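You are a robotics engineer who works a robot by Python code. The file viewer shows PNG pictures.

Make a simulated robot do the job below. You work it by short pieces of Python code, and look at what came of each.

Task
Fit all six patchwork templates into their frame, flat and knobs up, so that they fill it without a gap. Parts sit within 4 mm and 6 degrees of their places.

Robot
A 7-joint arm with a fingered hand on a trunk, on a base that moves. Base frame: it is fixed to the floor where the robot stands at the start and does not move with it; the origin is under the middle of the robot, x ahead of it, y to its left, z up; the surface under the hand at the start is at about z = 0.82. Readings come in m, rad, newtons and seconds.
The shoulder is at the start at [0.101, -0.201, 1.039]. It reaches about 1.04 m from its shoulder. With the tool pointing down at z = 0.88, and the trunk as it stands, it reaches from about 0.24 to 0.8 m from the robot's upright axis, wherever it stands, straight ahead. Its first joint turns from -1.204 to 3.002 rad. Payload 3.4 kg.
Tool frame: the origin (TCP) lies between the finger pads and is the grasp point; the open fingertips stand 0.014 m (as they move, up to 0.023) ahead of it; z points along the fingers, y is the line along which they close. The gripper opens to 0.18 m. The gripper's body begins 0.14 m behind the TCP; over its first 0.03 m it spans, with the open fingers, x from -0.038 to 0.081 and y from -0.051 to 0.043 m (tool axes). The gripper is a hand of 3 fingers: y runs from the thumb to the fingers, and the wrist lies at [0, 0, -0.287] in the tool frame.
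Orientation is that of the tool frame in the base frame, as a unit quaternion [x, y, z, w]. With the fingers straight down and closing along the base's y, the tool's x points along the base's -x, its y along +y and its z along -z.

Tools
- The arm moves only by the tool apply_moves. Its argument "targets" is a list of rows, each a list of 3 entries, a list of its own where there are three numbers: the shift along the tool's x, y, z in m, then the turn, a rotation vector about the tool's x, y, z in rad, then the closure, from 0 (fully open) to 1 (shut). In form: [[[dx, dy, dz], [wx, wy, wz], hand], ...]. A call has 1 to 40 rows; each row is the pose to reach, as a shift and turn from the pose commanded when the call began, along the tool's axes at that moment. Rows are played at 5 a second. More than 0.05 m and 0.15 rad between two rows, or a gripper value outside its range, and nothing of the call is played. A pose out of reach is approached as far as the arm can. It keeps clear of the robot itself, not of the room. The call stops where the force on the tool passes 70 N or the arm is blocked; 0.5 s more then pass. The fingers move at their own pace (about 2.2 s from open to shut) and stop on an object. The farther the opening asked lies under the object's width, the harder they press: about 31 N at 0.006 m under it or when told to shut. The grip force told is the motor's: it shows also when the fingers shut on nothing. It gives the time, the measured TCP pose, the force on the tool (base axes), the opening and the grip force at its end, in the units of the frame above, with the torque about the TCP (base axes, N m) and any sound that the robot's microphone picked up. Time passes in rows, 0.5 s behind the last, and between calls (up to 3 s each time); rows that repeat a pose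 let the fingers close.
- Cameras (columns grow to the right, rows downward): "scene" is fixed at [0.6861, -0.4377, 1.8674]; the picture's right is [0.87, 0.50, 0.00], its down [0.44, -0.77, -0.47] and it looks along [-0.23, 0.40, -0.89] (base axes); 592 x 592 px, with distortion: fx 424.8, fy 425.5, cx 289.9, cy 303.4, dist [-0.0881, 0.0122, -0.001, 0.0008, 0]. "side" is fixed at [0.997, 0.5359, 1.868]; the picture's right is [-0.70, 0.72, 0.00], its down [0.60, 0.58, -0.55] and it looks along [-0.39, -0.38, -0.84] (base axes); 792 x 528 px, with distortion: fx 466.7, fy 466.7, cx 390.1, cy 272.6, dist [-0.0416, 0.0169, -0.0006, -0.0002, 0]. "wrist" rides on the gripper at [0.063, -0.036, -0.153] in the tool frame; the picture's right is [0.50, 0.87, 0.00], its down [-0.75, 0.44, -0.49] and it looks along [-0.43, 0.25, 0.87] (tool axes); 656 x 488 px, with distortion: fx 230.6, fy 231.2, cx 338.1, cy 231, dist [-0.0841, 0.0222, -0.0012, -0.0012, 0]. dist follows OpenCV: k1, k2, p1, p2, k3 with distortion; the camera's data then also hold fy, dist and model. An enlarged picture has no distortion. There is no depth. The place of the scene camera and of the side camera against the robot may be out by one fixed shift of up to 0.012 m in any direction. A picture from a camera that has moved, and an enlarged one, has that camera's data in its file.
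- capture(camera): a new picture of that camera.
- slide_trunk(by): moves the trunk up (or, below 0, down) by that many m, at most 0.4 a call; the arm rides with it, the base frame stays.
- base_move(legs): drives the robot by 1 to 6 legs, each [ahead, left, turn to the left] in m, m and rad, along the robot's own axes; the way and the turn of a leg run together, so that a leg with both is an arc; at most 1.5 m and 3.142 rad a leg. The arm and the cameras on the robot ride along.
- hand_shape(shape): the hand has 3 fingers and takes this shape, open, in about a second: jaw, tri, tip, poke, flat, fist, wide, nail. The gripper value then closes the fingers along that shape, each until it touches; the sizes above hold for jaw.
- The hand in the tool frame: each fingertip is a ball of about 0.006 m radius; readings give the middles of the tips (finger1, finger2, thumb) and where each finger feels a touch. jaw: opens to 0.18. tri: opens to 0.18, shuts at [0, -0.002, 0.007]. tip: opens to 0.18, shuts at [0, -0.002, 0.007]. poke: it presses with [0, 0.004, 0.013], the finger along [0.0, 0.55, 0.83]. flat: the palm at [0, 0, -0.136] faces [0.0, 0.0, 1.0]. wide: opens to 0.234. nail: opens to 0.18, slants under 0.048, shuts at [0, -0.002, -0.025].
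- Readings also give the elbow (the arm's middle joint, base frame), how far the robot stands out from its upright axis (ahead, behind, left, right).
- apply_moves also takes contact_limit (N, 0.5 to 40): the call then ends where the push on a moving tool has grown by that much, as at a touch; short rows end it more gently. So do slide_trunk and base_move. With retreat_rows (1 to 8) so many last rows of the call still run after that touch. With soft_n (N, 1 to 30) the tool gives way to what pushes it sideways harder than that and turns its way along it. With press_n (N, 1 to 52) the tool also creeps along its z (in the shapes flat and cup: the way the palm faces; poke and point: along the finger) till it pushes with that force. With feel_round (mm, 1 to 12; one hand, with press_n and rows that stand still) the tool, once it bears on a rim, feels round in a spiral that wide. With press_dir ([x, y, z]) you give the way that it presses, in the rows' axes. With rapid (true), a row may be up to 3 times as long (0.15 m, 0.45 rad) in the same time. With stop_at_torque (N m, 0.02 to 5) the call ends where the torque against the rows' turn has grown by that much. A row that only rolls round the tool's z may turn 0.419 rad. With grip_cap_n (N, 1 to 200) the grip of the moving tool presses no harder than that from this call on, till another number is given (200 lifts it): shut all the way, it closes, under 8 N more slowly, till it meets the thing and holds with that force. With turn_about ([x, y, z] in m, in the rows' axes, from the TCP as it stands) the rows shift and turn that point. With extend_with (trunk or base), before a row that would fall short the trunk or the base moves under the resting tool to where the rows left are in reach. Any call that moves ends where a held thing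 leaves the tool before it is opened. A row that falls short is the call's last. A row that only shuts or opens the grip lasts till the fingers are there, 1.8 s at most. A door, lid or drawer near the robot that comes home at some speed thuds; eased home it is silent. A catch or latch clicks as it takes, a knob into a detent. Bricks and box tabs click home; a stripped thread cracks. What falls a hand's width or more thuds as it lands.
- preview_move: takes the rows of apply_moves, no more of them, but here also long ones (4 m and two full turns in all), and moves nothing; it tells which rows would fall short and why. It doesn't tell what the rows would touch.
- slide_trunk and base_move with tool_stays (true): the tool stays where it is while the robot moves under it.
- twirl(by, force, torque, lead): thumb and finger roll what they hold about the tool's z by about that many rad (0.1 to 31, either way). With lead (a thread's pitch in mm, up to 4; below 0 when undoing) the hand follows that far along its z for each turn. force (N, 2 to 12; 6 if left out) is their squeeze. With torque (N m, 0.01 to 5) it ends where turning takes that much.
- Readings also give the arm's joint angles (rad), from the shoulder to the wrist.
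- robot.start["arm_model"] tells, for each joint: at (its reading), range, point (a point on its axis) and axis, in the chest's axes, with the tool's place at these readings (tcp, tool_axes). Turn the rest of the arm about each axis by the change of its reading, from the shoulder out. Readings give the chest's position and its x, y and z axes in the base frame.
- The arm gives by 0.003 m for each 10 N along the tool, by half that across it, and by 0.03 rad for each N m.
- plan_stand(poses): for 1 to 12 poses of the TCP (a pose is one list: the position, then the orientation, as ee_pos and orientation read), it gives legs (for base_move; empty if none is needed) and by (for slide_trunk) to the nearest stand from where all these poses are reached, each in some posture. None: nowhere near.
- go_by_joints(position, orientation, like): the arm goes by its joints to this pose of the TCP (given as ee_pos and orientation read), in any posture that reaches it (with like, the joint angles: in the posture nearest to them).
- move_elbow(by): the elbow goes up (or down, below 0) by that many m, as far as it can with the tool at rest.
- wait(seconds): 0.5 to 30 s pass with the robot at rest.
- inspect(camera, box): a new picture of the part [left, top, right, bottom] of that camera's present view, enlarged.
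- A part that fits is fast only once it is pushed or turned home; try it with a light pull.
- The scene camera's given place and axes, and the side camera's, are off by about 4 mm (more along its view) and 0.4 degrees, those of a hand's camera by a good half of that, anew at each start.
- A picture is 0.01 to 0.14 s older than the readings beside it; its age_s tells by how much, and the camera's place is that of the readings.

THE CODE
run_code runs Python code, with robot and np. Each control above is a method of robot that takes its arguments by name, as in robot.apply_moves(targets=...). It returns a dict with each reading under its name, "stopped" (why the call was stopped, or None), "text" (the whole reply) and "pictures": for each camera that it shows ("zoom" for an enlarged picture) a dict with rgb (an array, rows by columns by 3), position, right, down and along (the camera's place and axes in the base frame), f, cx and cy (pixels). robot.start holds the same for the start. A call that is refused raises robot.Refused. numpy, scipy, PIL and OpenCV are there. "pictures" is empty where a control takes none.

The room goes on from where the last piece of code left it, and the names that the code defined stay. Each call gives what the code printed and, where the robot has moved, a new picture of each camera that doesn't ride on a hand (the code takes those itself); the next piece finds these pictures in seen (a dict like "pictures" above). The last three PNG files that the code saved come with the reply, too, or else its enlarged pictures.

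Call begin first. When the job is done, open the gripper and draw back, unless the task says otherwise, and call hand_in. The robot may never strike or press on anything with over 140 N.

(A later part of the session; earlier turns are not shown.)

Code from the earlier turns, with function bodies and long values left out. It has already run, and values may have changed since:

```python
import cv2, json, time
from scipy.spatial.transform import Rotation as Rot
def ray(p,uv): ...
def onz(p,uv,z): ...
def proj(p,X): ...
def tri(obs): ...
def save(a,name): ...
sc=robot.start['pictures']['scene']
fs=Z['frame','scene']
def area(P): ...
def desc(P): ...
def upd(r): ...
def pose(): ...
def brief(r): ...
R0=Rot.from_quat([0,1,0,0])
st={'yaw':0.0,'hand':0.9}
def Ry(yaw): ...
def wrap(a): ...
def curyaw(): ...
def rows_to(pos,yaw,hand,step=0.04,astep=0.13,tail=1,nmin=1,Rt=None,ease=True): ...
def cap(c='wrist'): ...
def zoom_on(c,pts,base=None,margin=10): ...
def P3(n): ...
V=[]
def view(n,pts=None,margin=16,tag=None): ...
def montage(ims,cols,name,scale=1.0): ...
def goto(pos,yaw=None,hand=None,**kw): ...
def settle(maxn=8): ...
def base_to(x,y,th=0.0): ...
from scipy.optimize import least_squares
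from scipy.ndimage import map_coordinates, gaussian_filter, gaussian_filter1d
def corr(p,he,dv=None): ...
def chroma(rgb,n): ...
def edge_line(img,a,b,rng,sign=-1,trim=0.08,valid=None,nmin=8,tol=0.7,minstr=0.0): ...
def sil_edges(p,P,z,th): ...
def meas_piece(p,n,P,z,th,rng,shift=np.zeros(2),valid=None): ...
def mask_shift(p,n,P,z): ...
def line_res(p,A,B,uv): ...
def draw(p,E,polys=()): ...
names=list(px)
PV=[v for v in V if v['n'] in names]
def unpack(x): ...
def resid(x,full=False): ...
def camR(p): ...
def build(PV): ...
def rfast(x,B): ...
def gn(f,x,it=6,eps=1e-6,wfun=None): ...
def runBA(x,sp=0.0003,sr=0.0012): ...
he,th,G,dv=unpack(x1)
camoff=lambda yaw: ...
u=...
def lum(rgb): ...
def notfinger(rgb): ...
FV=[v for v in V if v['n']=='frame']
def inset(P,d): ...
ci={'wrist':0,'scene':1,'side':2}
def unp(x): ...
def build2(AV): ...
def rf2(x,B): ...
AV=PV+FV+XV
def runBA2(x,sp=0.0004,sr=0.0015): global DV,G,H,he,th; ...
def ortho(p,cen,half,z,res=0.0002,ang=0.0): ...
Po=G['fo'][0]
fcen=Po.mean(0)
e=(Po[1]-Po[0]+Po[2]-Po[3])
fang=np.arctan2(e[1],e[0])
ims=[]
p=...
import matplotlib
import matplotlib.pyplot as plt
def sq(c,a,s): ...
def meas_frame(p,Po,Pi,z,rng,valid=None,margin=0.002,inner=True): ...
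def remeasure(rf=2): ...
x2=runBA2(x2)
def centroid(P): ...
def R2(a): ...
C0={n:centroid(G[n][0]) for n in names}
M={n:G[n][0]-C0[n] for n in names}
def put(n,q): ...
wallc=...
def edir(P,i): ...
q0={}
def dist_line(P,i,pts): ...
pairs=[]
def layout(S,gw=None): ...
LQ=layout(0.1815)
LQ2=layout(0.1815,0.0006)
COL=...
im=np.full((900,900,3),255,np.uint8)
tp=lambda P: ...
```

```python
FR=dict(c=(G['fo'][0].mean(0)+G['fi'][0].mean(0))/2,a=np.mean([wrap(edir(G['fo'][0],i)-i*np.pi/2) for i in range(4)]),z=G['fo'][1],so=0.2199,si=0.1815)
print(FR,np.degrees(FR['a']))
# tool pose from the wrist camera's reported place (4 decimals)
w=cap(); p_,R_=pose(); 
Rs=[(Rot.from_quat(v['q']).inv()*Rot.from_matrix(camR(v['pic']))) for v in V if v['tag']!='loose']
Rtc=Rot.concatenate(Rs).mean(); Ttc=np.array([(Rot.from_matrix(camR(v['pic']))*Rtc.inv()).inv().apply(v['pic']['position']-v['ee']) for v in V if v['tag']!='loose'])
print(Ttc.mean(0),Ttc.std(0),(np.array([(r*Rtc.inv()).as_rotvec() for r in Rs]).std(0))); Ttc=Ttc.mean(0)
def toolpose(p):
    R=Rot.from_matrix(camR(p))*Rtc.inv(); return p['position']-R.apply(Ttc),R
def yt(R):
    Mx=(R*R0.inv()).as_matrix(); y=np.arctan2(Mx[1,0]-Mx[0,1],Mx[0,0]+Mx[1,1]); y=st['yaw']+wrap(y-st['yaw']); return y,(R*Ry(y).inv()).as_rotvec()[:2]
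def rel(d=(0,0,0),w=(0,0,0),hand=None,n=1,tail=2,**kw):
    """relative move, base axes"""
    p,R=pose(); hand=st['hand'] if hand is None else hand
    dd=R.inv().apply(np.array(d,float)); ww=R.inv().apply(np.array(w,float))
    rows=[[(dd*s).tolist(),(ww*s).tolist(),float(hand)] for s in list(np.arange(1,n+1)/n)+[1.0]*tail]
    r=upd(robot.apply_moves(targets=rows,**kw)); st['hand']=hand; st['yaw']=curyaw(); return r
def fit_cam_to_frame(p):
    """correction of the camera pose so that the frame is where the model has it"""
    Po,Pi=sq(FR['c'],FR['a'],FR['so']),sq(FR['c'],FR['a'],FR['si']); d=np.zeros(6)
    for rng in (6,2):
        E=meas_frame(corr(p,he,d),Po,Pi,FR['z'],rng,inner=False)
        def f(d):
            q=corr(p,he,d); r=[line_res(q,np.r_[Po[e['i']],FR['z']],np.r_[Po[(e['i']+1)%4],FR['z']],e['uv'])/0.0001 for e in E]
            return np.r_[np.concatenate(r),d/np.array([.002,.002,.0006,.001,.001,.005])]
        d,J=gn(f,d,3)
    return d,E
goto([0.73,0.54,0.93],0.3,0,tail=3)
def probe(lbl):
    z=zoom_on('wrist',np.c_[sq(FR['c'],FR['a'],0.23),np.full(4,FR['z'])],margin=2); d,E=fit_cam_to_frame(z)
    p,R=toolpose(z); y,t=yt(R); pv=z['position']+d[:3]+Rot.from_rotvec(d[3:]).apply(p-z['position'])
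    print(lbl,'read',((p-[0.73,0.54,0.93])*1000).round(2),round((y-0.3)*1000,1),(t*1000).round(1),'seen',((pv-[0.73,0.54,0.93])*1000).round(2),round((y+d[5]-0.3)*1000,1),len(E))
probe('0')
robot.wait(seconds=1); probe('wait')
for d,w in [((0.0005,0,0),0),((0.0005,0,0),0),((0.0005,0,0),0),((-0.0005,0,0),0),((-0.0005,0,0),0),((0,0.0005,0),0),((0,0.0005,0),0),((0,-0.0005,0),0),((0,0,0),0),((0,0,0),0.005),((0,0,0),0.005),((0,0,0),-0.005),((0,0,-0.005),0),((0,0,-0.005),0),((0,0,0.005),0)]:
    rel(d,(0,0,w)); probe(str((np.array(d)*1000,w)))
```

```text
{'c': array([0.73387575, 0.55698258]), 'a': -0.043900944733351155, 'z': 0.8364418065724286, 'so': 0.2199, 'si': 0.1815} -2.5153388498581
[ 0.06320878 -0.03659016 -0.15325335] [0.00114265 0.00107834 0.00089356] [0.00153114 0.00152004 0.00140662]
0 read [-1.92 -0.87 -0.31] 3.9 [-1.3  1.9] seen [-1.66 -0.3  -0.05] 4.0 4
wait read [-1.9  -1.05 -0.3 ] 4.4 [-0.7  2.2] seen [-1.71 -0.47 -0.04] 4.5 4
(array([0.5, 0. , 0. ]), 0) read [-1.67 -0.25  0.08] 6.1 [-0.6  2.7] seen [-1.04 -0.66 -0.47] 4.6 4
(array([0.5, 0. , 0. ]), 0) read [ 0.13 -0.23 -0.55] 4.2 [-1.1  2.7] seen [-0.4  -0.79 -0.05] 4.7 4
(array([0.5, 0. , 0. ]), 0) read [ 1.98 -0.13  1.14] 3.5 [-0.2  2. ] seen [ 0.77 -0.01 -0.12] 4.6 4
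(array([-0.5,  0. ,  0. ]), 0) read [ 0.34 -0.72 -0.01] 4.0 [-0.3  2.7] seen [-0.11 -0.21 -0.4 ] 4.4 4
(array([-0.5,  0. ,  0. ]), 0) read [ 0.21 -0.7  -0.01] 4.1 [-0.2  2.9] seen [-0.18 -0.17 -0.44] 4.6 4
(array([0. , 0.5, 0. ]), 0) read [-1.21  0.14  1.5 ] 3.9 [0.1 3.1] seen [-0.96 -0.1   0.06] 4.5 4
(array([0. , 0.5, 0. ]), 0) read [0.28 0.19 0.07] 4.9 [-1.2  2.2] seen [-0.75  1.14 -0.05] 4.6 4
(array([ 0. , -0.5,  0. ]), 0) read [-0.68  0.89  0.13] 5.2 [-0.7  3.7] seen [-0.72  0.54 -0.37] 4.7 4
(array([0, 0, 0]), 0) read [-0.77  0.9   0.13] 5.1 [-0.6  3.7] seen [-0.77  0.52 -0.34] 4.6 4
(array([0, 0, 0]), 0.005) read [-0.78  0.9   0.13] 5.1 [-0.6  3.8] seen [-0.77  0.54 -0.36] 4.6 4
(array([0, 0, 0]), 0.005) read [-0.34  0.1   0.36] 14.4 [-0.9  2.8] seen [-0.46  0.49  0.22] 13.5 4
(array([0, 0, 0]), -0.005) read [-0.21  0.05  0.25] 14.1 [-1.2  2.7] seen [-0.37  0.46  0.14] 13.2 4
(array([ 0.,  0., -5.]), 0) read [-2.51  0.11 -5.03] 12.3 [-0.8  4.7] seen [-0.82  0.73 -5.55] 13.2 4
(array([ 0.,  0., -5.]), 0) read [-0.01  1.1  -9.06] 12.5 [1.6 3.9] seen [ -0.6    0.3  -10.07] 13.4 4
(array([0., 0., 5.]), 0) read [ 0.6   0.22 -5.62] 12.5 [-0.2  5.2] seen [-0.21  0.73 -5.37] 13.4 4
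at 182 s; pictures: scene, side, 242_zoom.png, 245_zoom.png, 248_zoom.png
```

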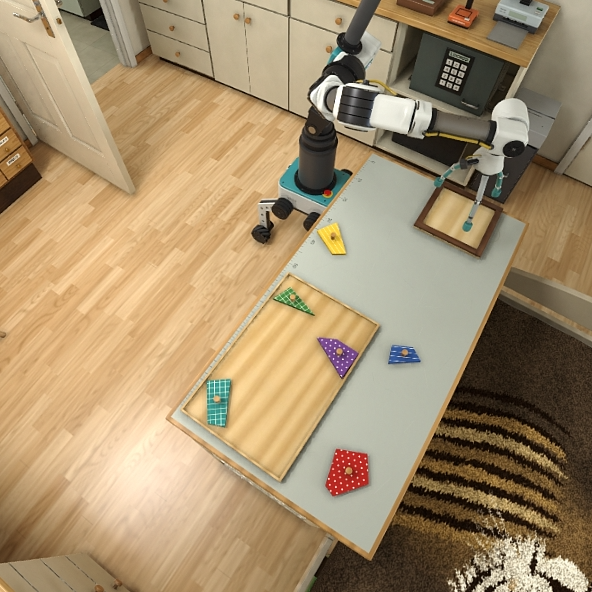

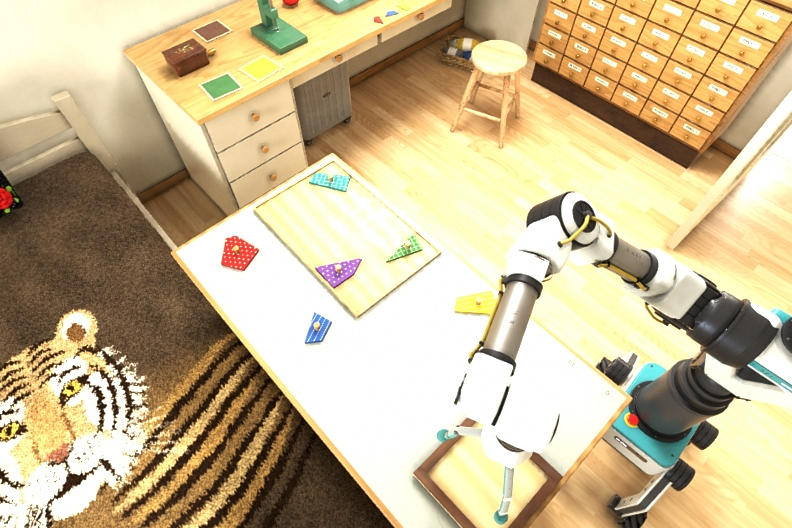

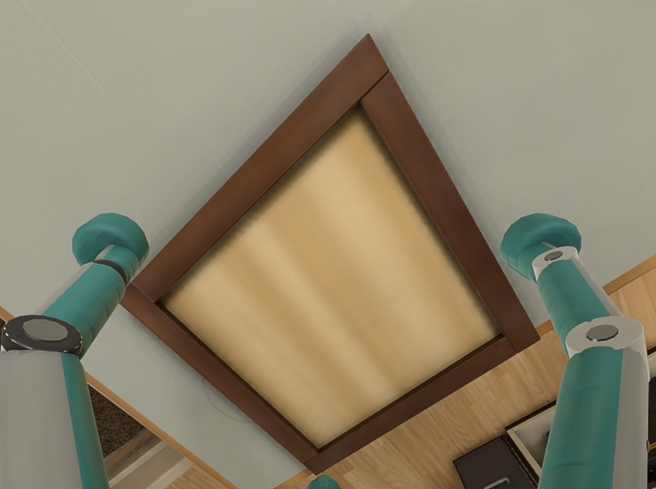

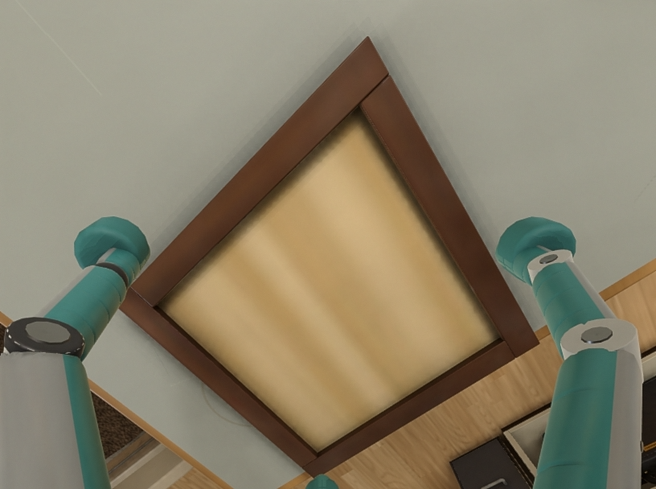

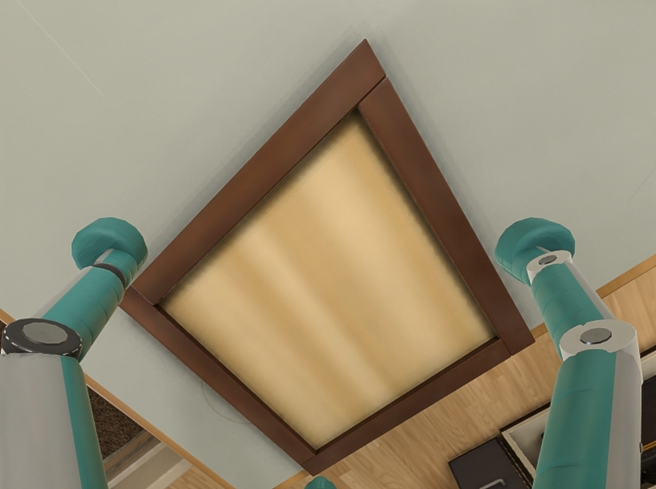

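```python
goto([0.734,0.557,0.87],0.3,0.8,tail=6)
goto([0.734,0.557,0.852],0.3,0.8,tail=2,step=0.008)
r=rel((0,0,-0.016),n=16,tail=0,contact_limit=2.5); print(r['text'])
r=upd(robot.wait(seconds=1)); print(r['ee_pos'],r.get('mean force'),r['contact_force'])
z=zoom_on('wrist',np.c_[sq(FR['c'],FR['a'],0.23),np.full(4,FR['z'])],margin=2); d,E=fit_cam_to_frame(z)
p,R=toolpose(z); print('tool read',p,'corr',(d*1000).round(2),len(E))
save(draw(corr(z,he,d),E,[np.c_[sq(FR['c'],FR['a'],s),np.full(4,FR['z'])] for s in (FR['so'],FR['si'])]),'t.png')
u,v_=proj(corr(sc,H[1]),[0.734,0.557,0.85])[0]
save(robot.inspect(camera='scene',box=[int(u-50),int(v_-50),int(u+50),int(v_+50)])['pictures']['zoom']['rgb'],'t2.png')
r=rel((0,0,0.05),n=4)
```

```text
time: 188.6
ee_pos: [0.735, 0.5567, 0.8456]
orientation: [-0.148, 0.989, 0.0, 0.001]
contact_force: [0.5, 0.6, 1.5]
ft_torque: [0.02, 0.02, -0.01]
gripper_width: 0.0376
finger_force: 0.1
shape: tri
fingertips: [[0.0214, 0.0115, 0.007], [-0.0207, 0.0121, 0.0077], [0.0003, -0.0241, 0.0065]]
touch: [[0.0224, 0.0102, 0.0141], [-0.0218, 0.0114, 0.0149], -]
joint angles: [-0.468, 2.363, 0.66, 1.501, -1.016, 1.34, 1.676]
elbow: [0.4209, 0.3876, 1.199]
joints allow a turn about the tool's z of: [1.396, -4.712]
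trunk travel left (down, up): [-0.126, 0.416]
robot x, y, heading: [0.0914, 0.8494, -0.007]
stands out: [0.722, 0.281, 0.251, 0.547]
chest position: [0.1899, 0.8432, 1.0199]
chest axes: [[0.9475, -0.004, -0.3198], [0.0058, 1.0, 0.0047], [0.3197, -0.0063, 0.9475]]
stopped in row 10: the force on the tool changed by as much as was asked; the commanded pose now lies on the row's line, as far along as the tool got
[0.735, 0.5567, 0.8456] [0.06, -0.04, 0.6] [0.0, 0.5, 0.2]
Traceback (most recent call last):
  File "code24", line 6, in <module>
    z=zoom_on('wrist',np.c_[sq(FR['c'],FR['a'],0.23),np.full(4,FR['z'])],margin=2); d,E=fit_cam_to_frame(z)
                                                                                        ~~~~~~~~~~~~~~~~^^^
  File "code23", line 27, in fit_cam_to_frame
    d,J=gn(f,d,3)
        ~~^^^^^^^
  File "code16", line 24, in gn
    r=f(x); J=np.array([(f(x+eps*np.eye(len(x))[k])-r)/eps for k in range(len(x))]).T
  File "code23", line 26, in f
    return np.r_[np.concatenate(r),d/np.array([.002,.002,.0006,.001,.001,.005])]
                 ~~~~~~~~~~~~~~^^^
ValueError: need at least one array to concatenate
at 190 s; pictures: scene, side, 255_zoom.png
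```

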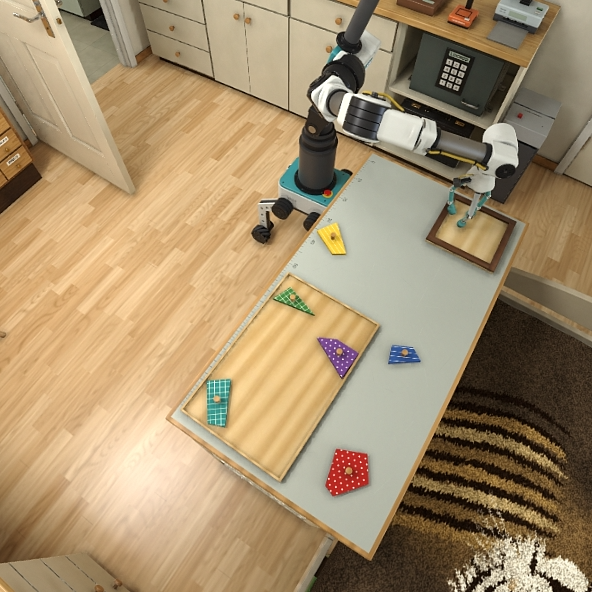

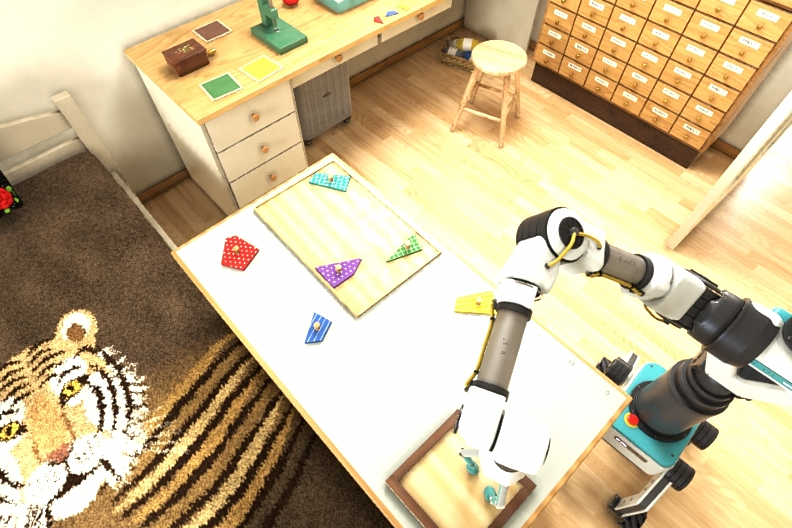

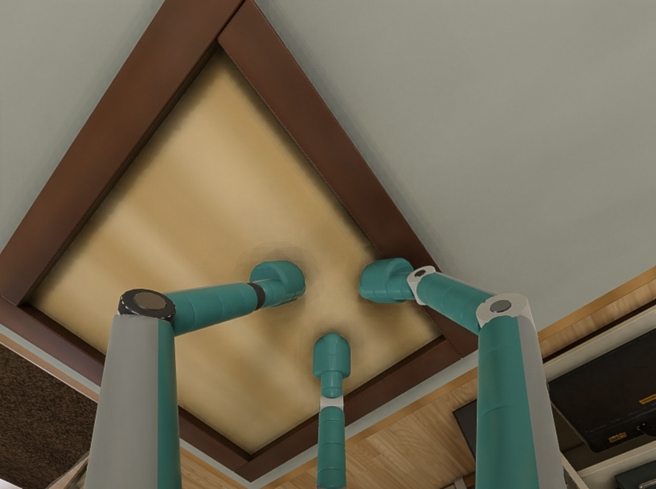

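```python
r=rel((0,0,0.012),n=4); print(r['text'])
r=rel((0,0,0.10),n=5); print(r['ee_pos'])
r=rel(hand=0,tail=8)
zs=robot.inspect(camera='scene',box=[400,165,540,305])['pictures']['zoom']; save(zs['rgb'],'t2.png')
w=cap(); save(w['rgb'],'t.png')
print(onz(corr(seen['scene'],H[1]),[(426,238),(494,270),(518,220),(449,190)],0.8364))
print(sq(FR['c'],FR['a'],FR['so']))
```

```text
time: 190.9
ee_pos: [0.7371, 0.558, 0.8553]
orientation: [-0.148, 0.989, 0.0, 0.001]
contact_force: [-0.1, 0.1, -1.1]
mean force: [0.04, 0.13, -0.15]
ft_torque: [0.0, -0.04, 0.04]
gripper_width: 0.0376
finger_force: 0.1
shape: tri
fingertips: [[0.0214, 0.0115, 0.007], [-0.0222, 0.0113, 0.0076], [0.0003, -0.0241, 0.0065]]
joint angles: [-0.45, 2.368, 0.66, 1.494, -1.005, 1.361, 1.672]
elbow: [0.421, 0.3919, 1.2029]
joints allow a turn about the tool's z of: [1.396, -4.712]
trunk travel left (down, up): [-0.126, 0.416]
robot x, y, heading: [0.0914, 0.8494, -0.007]
stands out: [0.721, 0.281, 0.251, 0.546]
chest position: [0.1901, 0.8431, 1.0199]
chest axes: [[0.9474, -0.004, -0.3199], [0.0058, 1.0, 0.0048], [0.3199, -0.0064, 0.9474]]
[0.7344, 0.5575, 0.9573]
[[0.67116866 0.42178854 0.8364    ]
 [0.8885298  0.41693297 0.8364    ]
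 [0.90270734 0.64008967 0.8364    ]
 [0.66796351 0.64293532 0.8364    ]]
[[0.61920633 0.45196387]
 [0.83889446 0.44231316]
 [0.84854517 0.66200128]
 [0.62885704 0.671652  ]]
at 196 s; pictures: scene, side, t2.png, t.png
```

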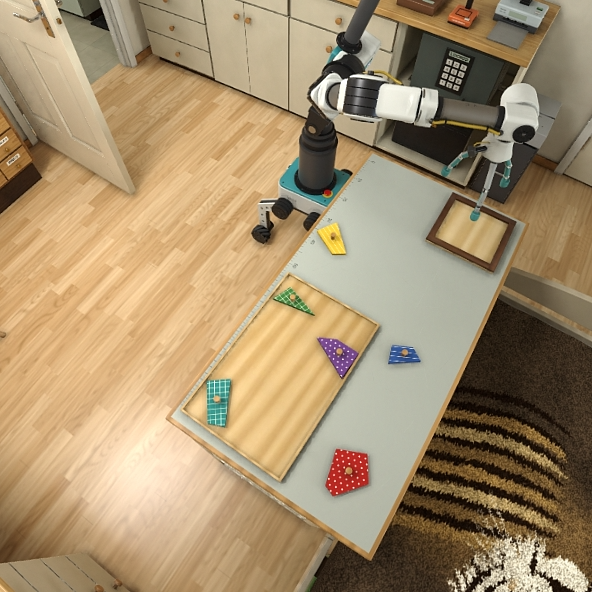

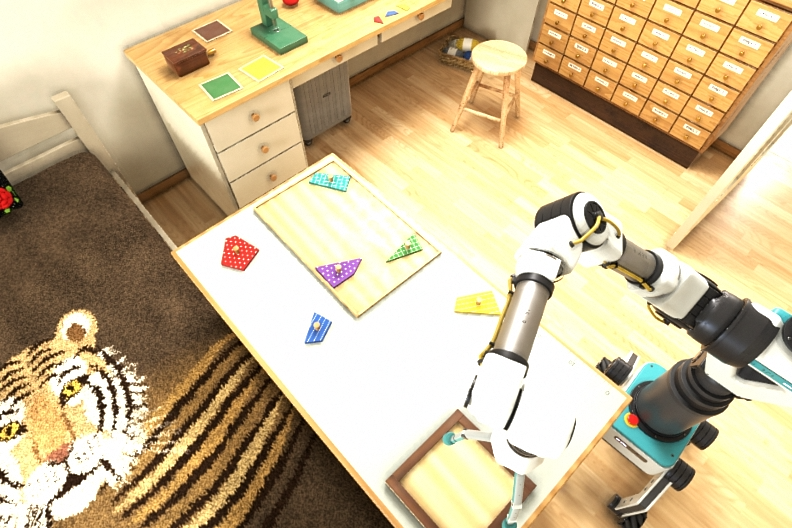

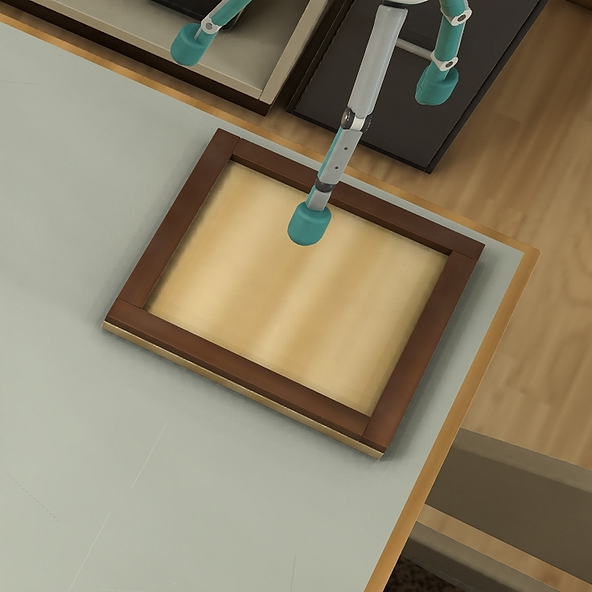

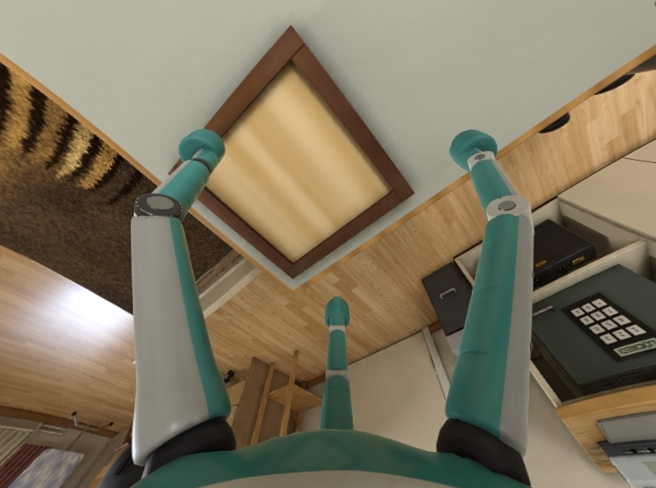

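```python
FR0=dict(FR)
def fit_frame(pics,c,a,z=None,rngs=(12,4,2),freez=False):
    x=np.r_[c,a,FR['z'] if z is None else z]
    for rng in rngs:
        Es=[meas_frame(p,sq(x[:2],x[2],FR['so']),sq(x[:2],x[2],FR['si']),x[3],rng,inner=False) for p in pics]
        def f(x):
            Po=sq(x[:2],x[2],FR['so'])
            return np.r_[np.concatenate([line_res(p,np.r_[Po[e['i']],x[3]],np.r_[Po[(e['i']+1)%4],x[3]],e['uv'])/0.0002 for p,E in zip(pics,Es) for e in E]),(x[3]-FR['z'])/(0.01 if freez else 0.00001)]
        x,J=gn(f,x,4,wfun=lambda r:1/np.sqrt(1+(r/3)**2))
    return x,Es,f(x)*0.2
ps=corr(zs,H[1]); X=onz(ps,[(104,319),(386,448),(485,244),(219,128)],0.8364); print(X)
x,Es,rr=fit_frame([ps],X[:,:2].mean(0),FR['a']); print('scene now',x,np.degrees(x[2]),rr.round(2))
xo,_,rr=fit_frame([corr(fs,H[1])],FR['c'],FR['a']); print('scene before',xo,np.degrees(xo[2]),rr.round(2)); print('shift',x-xo,np.linalg.norm((x-xo)[:2]))
FR['c']=x[:2];FR['a']=x[2]
a=seen['scene']['rgb'].astype(float); s2=cap('scene')['rgb'].astype(float); b=sc['rgb'].astype(float)
save(np.clip(np.abs(s2-b)*3,0,255).astype(np.uint8),'diff.png')
```

```text
[[0.6709215  0.4178199  0.8364    ]
 [0.88957991 0.41194481 0.8364    ]
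 [0.90042191 0.63184328 0.8364    ]
 [0.68199991 0.64154316 0.8364    ]]
scene now [ 0.78563534  0.52699629 -0.04544074  0.83644173] -2.6035625931260356 [-0.03 -0.12 -0.02  0.02 -0.1  -0.05 -0.  ]
scene before [ 0.73386732  0.55708288 -0.04321318  0.83644167] -2.4759329437397786 [-0.09 -0.18 -0.02  0.02 -0.17 -0.1  -0.  ]
shift [ 0.05176803 -0.03008659 -0.00222756  0.00000005] 0.05987596676798569
at 196 s; pictures: diff.png
```

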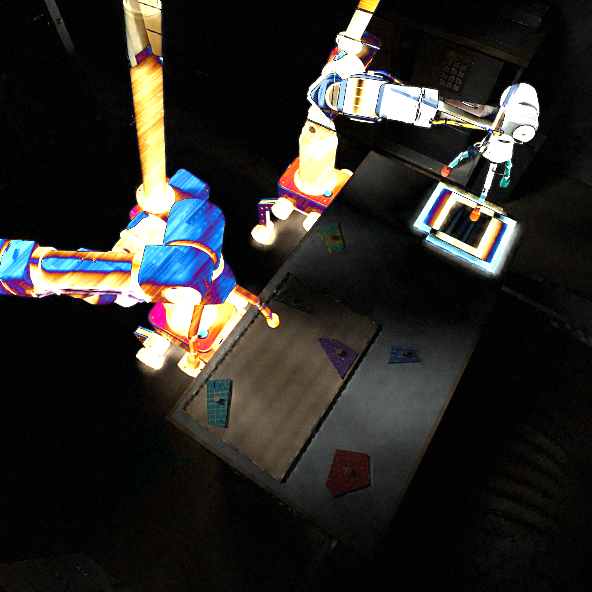

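```python
d,E=fit_cam_to_frame(z); p,R=toolpose(z); print('tool at touch',p,'corr',(d*1000).round(2),len(E))
base_to(0.15,0.85)
pics=[]
for yaw in (0.3,1.87,3.44):
    r=goto(np.r_[FR['c'],0.95],yaw,0,tail=3); print(r['joint angles'])
    pics.append(corr(zoom_on('wrist',np.c_[sq(FR['c'],FR['a'],0.23),np.full(4,FR['z'])],margin=2),he))
for p in pics: print(fit_frame([p],FR['c'],FR['a'],rngs=(6,2))[0])
x,Es,rr=fit_frame(pics,FR['c'],FR['a'],rngs=(6,3),freez=True); print(x,np.degrees(x[2]),rr.round(2))
FR['c']=x[:2]; FR['a']=x[2]
# knob overlays
ims=[]
for n in names:
    k=[i for i,v in enumerate(PV) if v['n']==n][-1]; p=corr(PV[k]['pic'],he,DV[k]); t=np.linspace(0,2*np.pi,40)
    circ=lambda r,h: np.c_[C0[n][0]+r*np.cos(t),C0[n][1]+r*np.sin(t),np.full(40,G[n][1]+h)]
    im=draw(p,[],[circ(0.0075,0.0195),circ(0.006,0)]); u,v_=proj(p,np.r_[C0[n],G[n][1]+0.01])[0].astype(int)
    ims.append(cv2.resize(im[max(v_-75,0):v_+75,u-75:u+75],None,fx=3,fy=3,interpolation=cv2.INTER_CUBIC))
montage(ims,3,'k.png')
```

```text
tool at touch [0.73678443 0.55687553 0.84492725] corr [-0.14  0.31 -0.65  0.22  0.2   0.41] 4
base stopped in leg 1: the robot was blocked (the scanner: something stands in the base's way); the commanded pose is now the measured one [0.1107, 0.8489, -0.005] [0.7542, 0.5592, 0.9578] 0.1797
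time: 198.8
ee_pos: [0.7542, 0.5592, 0.9578]
orientation: [-0.15, 0.989, -0.001, 0.001]
contact_force: [0.1, 1.1, 0.2]
ft_torque: [-0.01, -0.03, 0.04]
gripper_width: 0.1797
finger_force: 0.2
shape: tri
fingertips: [[0.0845, 0.0484, 0.0071], [-0.0848, 0.0482, 0.0068], [0.0, -0.0967, 0.0071]]
joint angles: [-0.339, 2.419, 0.691, 1.37, -0.923, 1.546, 1.611]
elbow: [0.429, 0.4076, 1.2358]
trunk travel left (down, up): [-0.125, 0.417]
robot x, y, heading: [0.1107, 0.8489, -0.005]
stands out: [0.722, 0.28, 0.251, 0.529]
chest position: [0.2099, 0.8425, 1.0198]
chest axes: [[0.947, -0.001, -0.3212], [0.0027, 1.0, 0.0047], [0.3212, -0.0053, 0.947]]
stops so far: 1
stopped in leg 1: the robot was blocked (the scanner: something stands in the base's way); the commanded pose is now the measured one
Traceback (most recent call last):
  File "code27", line 3, in <module>
    base_to(0.15,0.85)
    ~~~~~~~^^^^^^^^^^^
  File "code13", line 12, in base_to
    r=_base_to(x,y,th); settle(); return last['r']
  File "code10", line 13, in base_to
    if r['stopped']: print(r['text']); raise RuntimeError('base stopped')
                                       ^^^^^^^^^^^^^^^^^^^^^^^^^^^^^^^^^^
RuntimeError: base stopped
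at 199 s; pictures: scene, side
```

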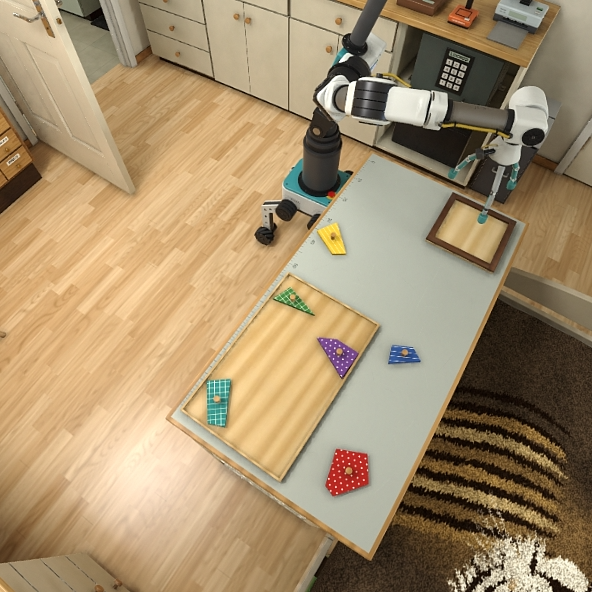

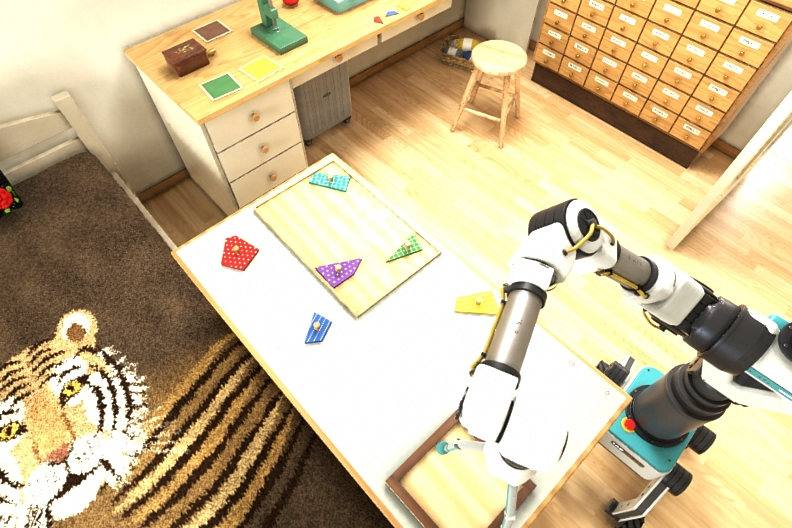

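```python
base_to(0.095,0.88)
def target(n,L=None,k=0):
    q=(LQ2 if L is None else L)[n]; a=FR['a']+k*np.pi/2
    return np.r_[FR['c']+R2(a)@q[:2],wrap(q[2]+a)]
for n in names:
    t=target(n)
    for zz in (0.90,0.853):
        rows=rows_to(np.r_[t[:2],zz],1.8,0,tail=0)
        print(n,t.round(4),zz,robot.preview_move(targets=rows)['text'][:200])
pics=[]
for yaw in (0.3,1.87,3.44):
    r=goto(np.r_[FR['c'],0.95],yaw,0,tail=3); print(r['joint angles'])
    pics.append(corr(zoom_on('wrist',np.c_[sq(FR['c'],FR['a'],0.23),np.full(4,FR['z'])],margin=2),he))
for p in pics: print(fit_frame([p],FR['c'],FR['a'],rngs=(6,2))[0])
x,Es,rr=fit_frame(pics,FR['c'],FR['a'],rngs=(6,3),freez=True); print(x,np.degrees(x[2]),rr.round(2))
FR['c']=x[:2]; FR['a']=x[2]
ims=[]
for n in names:
    k=[i for i,v in enumerate(PV) if v['n']==n][-1]; p=corr(PV[k]['pic'],he,DV[k]); t=np.linspace(0,2*np.pi,40)
    circ=lambda r,h: np.c_[C0[n][0]+r*np.cos(t),C0[n][1]+r*np.sin(t),np.full(40,G[n][1]+h)]
    im=draw(p,[],[circ(0.0075,0.0195),circ(0.006,0)]); u,v_=proj(p,np.r_[C0[n],G[n][1]+0.01])[0].astype(int)
    ims.append(cv2.resize(im[max(v_-75,0):v_+75,u-75:u+75],None,fx=3,fy=3,interpolation=cv2.INTER_CUBIC))
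montage(ims,3,'k.png')
```

```text
base None [0.0976, 0.8739, -0.001] [0.7426, 0.5887, 0.9559] 0.1797
settled 5 [0.0936, 0.8774, 0.005] [0.7419, 0.59, 0.9555]
yellow [0.7403 0.4678 0.5316] 0.9 every row is in reach
fingertips at the last pose, as now bent (base frame): [[0.713, 0.374, 0.894], [0.675, 0.538, 0.894], [0.835, 0.489, 0.894]]
yellow [0.7403 0.4678 0.5316] 0.853 every row is in reach
fingertips at the last pose, as now bent (base frame): [[0.713, 0.374, 0.847], [0.675, 0.538, 0.847], [0.835, 0.489, 0.847]]
green [ 0.858   0.5777 -1.2107] 0.9 every row is in reach
fingertips at the last pose, as now bent (base frame): [[0.83, 0.484, 0.894], [0.792, 0.648, 0.894], [0.953, 0.599, 0.894]]
green [ 0.858   0.5777 -1.2107] 0.853 every row is in reach
fingertips at the last pose, as now bent (base frame): [[0.831, 0.484, 0.847], [0.792, 0.647, 0.847], [0.953, 0.599, 0.847]]
purple [ 0.8416  0.4762 -1.518 ] 0.9 every row is in reach
fingertips at the last pose, as now bent (base frame): [[0.814, 0.382, 0.894], [0.776, 0.546, 0.894], [0.936, 0.497, 0.895]]
purple [ 0.8416  0.4762 -1.518 ] 0.853 every row is in reach
fingertips at the last pose, as now bent (base frame): [[0.814, 0.382, 0.847], [0.776, 0.546, 0.847], [0.936, 0.497, 0.848]]
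blue [ 0.7907  0.593  -0.4455] 0.9 every row is in reach
fingertips at the last pose, as now bent (base frame): [[0.763, 0.499, 0.894], [0.725, 0.663, 0.894], [0.885, 0.614, 0.894]]
blue [ 0.7907  0.593  -0.4455] 0.853 every row is in reach
fingertips at the last pose, as now bent (base frame): [[0.763, 0.499, 0.847], [0.725, 0.663, 0.847], [0.885, 0.614, 0.847]]
teal [ 0.7239  0.5666 -0.6667] 0.9 every row is in reach
fingertips at the last pose, as now bent (base frame): [[0.696, 0.473, 0.894], [0.658, 0.636, 0.894], [0.818, 0.588, 0.894]]
teal [ 0.7239  0.5666 -0.6667] 0.853 every row is in reach
fingertips at the last pose, as now bent (base frame): [[0.696, 0.473, 0.847], [0.658, 0.636, 0.847], [0.819, 0.587, 0.847]]
red [0.7925 0.5297 2.4495] 0.9 every row is in reach
fingertips at the last pose, as now bent (base frame): [[0.765, 0.436, 0.894], [0.727, 0.599, 0.894], [0.887, 0.551, 0.894]]
red [0.7925 0.5297 2.4495] 0.853 every row is in reach
fingertips at the last pose, as now bent (base frame): [[0.765, 0.436, 0.847], [0.727, 0.599, 0.847], [0.887, 0.551, 0.847]]
[-0.417, 2.428, 0.649, 1.14, -0.918, 1.576, 1.417]
[-0.492, 2.384, 0.819, 1.124, -1.033, 1.642, -0.115]
[-0.607, 2.346, 1.016, 1.112, -1.162, 1.712, -1.653]
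[ 0.78491873  0.5272598  -0.04613534  0.83644067]
[ 0.78457687  0.52642294 -0.04603449  0.83643987]
[ 0.78688948  0.52625849 -0.04315224  0.83644251]
[ 0.78502252  0.52673522 -0.04802078  0.83595902] -2.751387907138563 [-0.35 -0.62 -0.13 -0.09  0.63  0.46  0.1  -0.11  0.28  0.02 -0.77 -0.73 -0.21 -0.48  0.12 -0.07  1.    0.6   1.66  1.44  0.25 -0.16 -1.31 -1.38 -0.01]
at 216 s; pictures: scene, side, k.png
```

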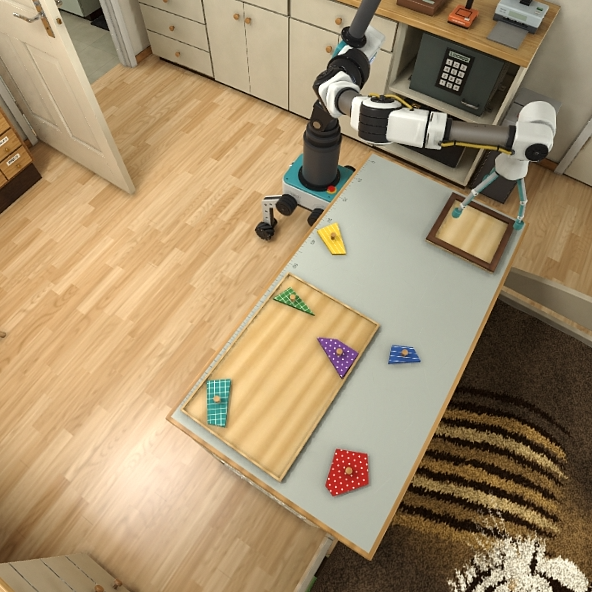

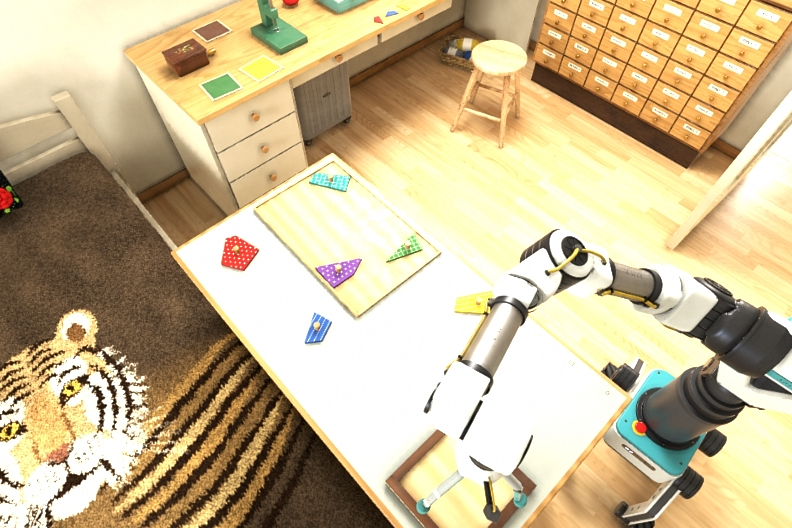

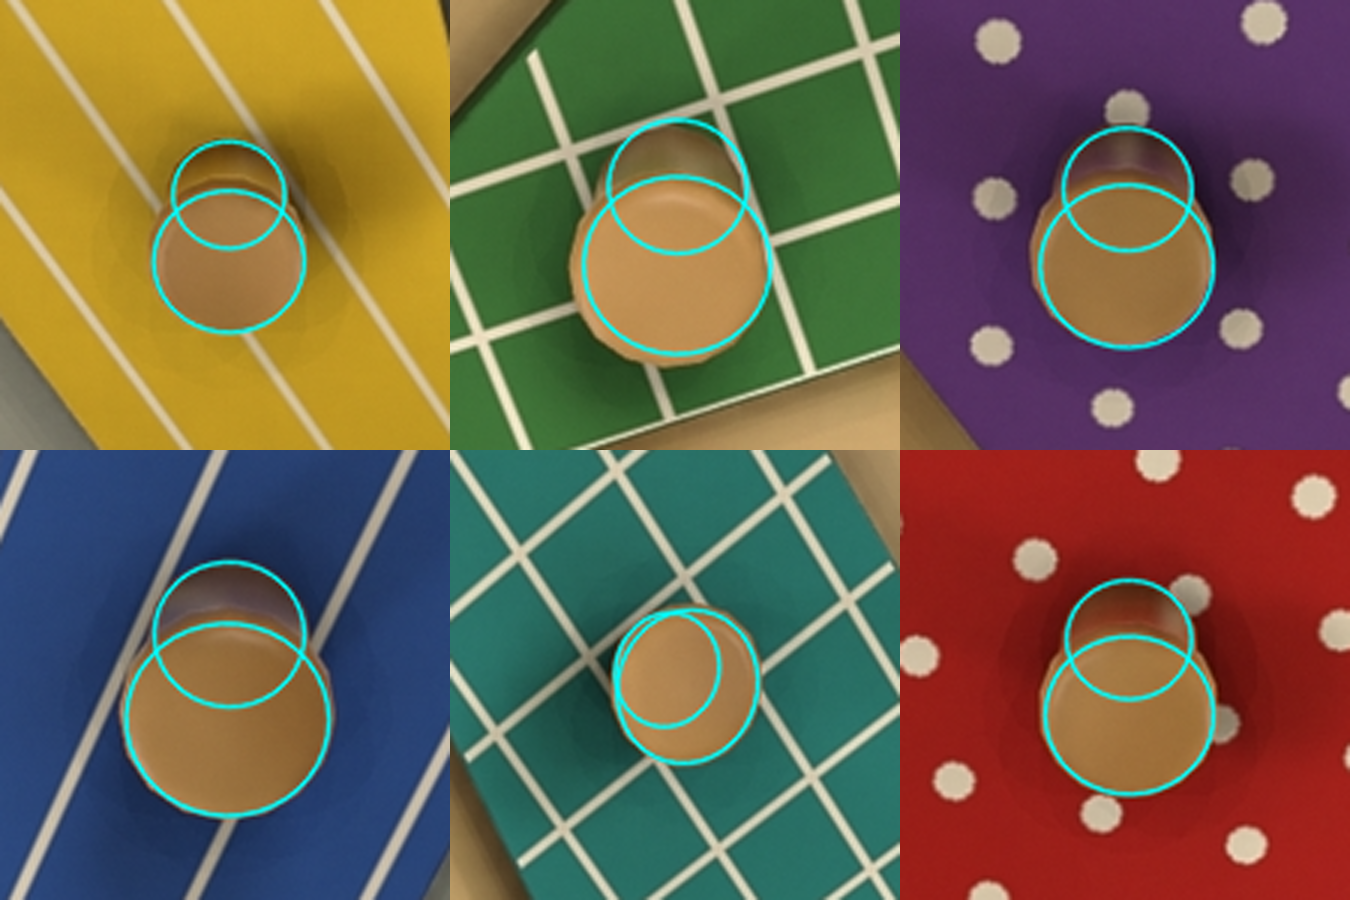

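```python
_meas_piece=meas_piece
def meas_piece(p,n,*a,**k):
    E=_meas_piece(p,n,*a,**k)
    return [e for e in E if not(n=='green' and e['i']==0 and not e['bot'])]
for v,d in zip(AV,DV):
    if v['n']=='green':
        p=corr(v['pic'],H[ci[v['cam']]],d); v['E']=meas_piece(p,'green',G['green'][0],G['green'][1],th,6)
        for e in v['E']: e['ob']='green'
        print(v['cam'],[(e['i'],int(e['bot']),round(e['frac'],2),e['off'].round(1)) for e in v['E']])
x2=runBA2(x2)
C0={n:centroid(G[n][0]) for n in names}; M={n:G[n][0]-C0[n] for n in names}
LQ=layout(0.1815); LQ2=layout(0.1815,0.0006)
ims=[]
for k,v in enumerate(PV):
    if v['n']=='green':
        n='green';p=corr(PV[k]['pic'],he,DV[k]); t=np.linspace(0,2*np.pi,40)
        circ=lambda r,h: np.c_[C0[n][0]+r*np.cos(t),C0[n][1]+r*np.sin(t),np.full(40,G[n][1]+h)]
        ims.append(draw(p,v['E'],[circ(0.008,0.019),np.c_[G[n][0],np.full(3,G[n][1])]]))
montage(ims,2,'k.png',1.3)
```

```text
wrist [(0, 1, 0.91, array([-0., -0.])), (1, 1, 1.0, array([ 0. , -0.1])), (2, 0, 0.88, array([-5., -5.]))]
wrist [(0, 1, 1.0, array([ 0.1, -0.1])), (1, 0, 0.92, array([ 0., -0.])), (2, 0, 0.82, array([3.3, 3.6]))]
wrist [(1, 0, 0.9, array([-0., -0.])), (2, 1, 1.0, array([-0.1,  0. ]))]
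wrist [(1, 0, 1.0, array([0. , 0.1])), (2, 1, 1.0, array([0.2, 0. ]))]
scene [(1, 0, 0.91, array([-0.2, -0.1])), (2, 1, 1.0, array([-0.2, -0.1]))]
side [(0, 1, 1.0, array([0. , 0.1])), (1, 0, 0.9, array([-0.1,  0.1])), (2, 0, 0.75, array([1.6, 1.9]))]
H [[ 0.19 -2.27 -1.98 -1.28  2.76 -2.71]
 [ 0.06  5.99 -6.54 -3.75  2.26 -1.98]
 [-2.44 -4.61  3.46 -2.32 -1.83  0.46]] th 0.0064692276678685766 mad mm 0.02327227625425295 sd [0.16 1.38 2.43 0.61 0.61 0.54 0.69 1.47 2.49 0.61 0.57 0.33 0.73 1.74 2.36 0.67 0.58 0.38 0.09 2.8  2.8  2.8  2.8  2.8  2.8  2.8 ]
dv rms [0.4  0.36 0.39 1.39 1.3  0.78]
outl [((21, 'wrist', 'green', 2, 0), -1.92), ((21, 'wrist', 'green', 2, 0), -1.94), ((33, 'wrist', 'fo', 1, 0), 0.29), ((37, 'wrist', 'fo', 1, 0), 0.28), ((50, 'side', 'purple', 0, 1), 0.26), ((50, 'side', 'purple', 0, 1), -0.6), ((52, 'side', 'teal', 1, 1), 0.31)]
yellow 0.8267 [ 41.27 119.1   71.74  95.71] [116.3   80.66  73.1   89.95]
green 0.8329 [109.57  60.5  125.22] [28.89 90.06 61.05]
purple 0.8331 [ 83.07  68.03  53.96 128.48] [ 63.77  89.84 151.22  55.16]
blue 0.827 [85.86 42.64 55.38 52.89] [ 70.75  71.   119.    99.25]
teal 0.8334 [ 43.5  121.19  61.06 107.04] [106.96  82.28  80.86  89.9 ]
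red 0.8273 [28.9  86.45 67.84 74.57 87.5 ] [124.7  109.06 109.2   97.76  99.28]
fo 0.8365 [219.79 220.03 219.42 220.36] [89.93 89.98 90.11 89.99]
fi 0.8365 [182.11 181.   182.05 180.79] [89.93 90.05 89.88 90.14]
gap 0.9651013602932209 res [-0.08 -0.01 -0.09 -0.1   0.01 -0.04 -0.1   0.05  0.01  0.13  0.04  0.04 -0.12 -0.1   0.04 -0.03  0.11  0.18 -0.08 -0.08 -0.01 -0.02 -0.03 -0.11  0.02 -0.03
  0.05  0.09 -0.01  0.04  0.04  0.05  0.01  0.09 -0.05 -0.08  0.09  0.09]
gap 1.4156405198067143 res [-0.01 -0.02  0.02 -0.06  0.02 -0.06 -0.03  0.09 -0.01  0.08  0.03  0.01 -0.14 -0.12  0.11  0.04  0.06  0.12 -0.05  0.01  0.05  0.07 -0.06 -0.1  -0.01 -0.06
 -0.03  0.04  0.05  0.09  0.02  0.02 -0.04  0.01 -0.09 -0.17  0.15  0.11]
at 216 s; pictures: k.png
```

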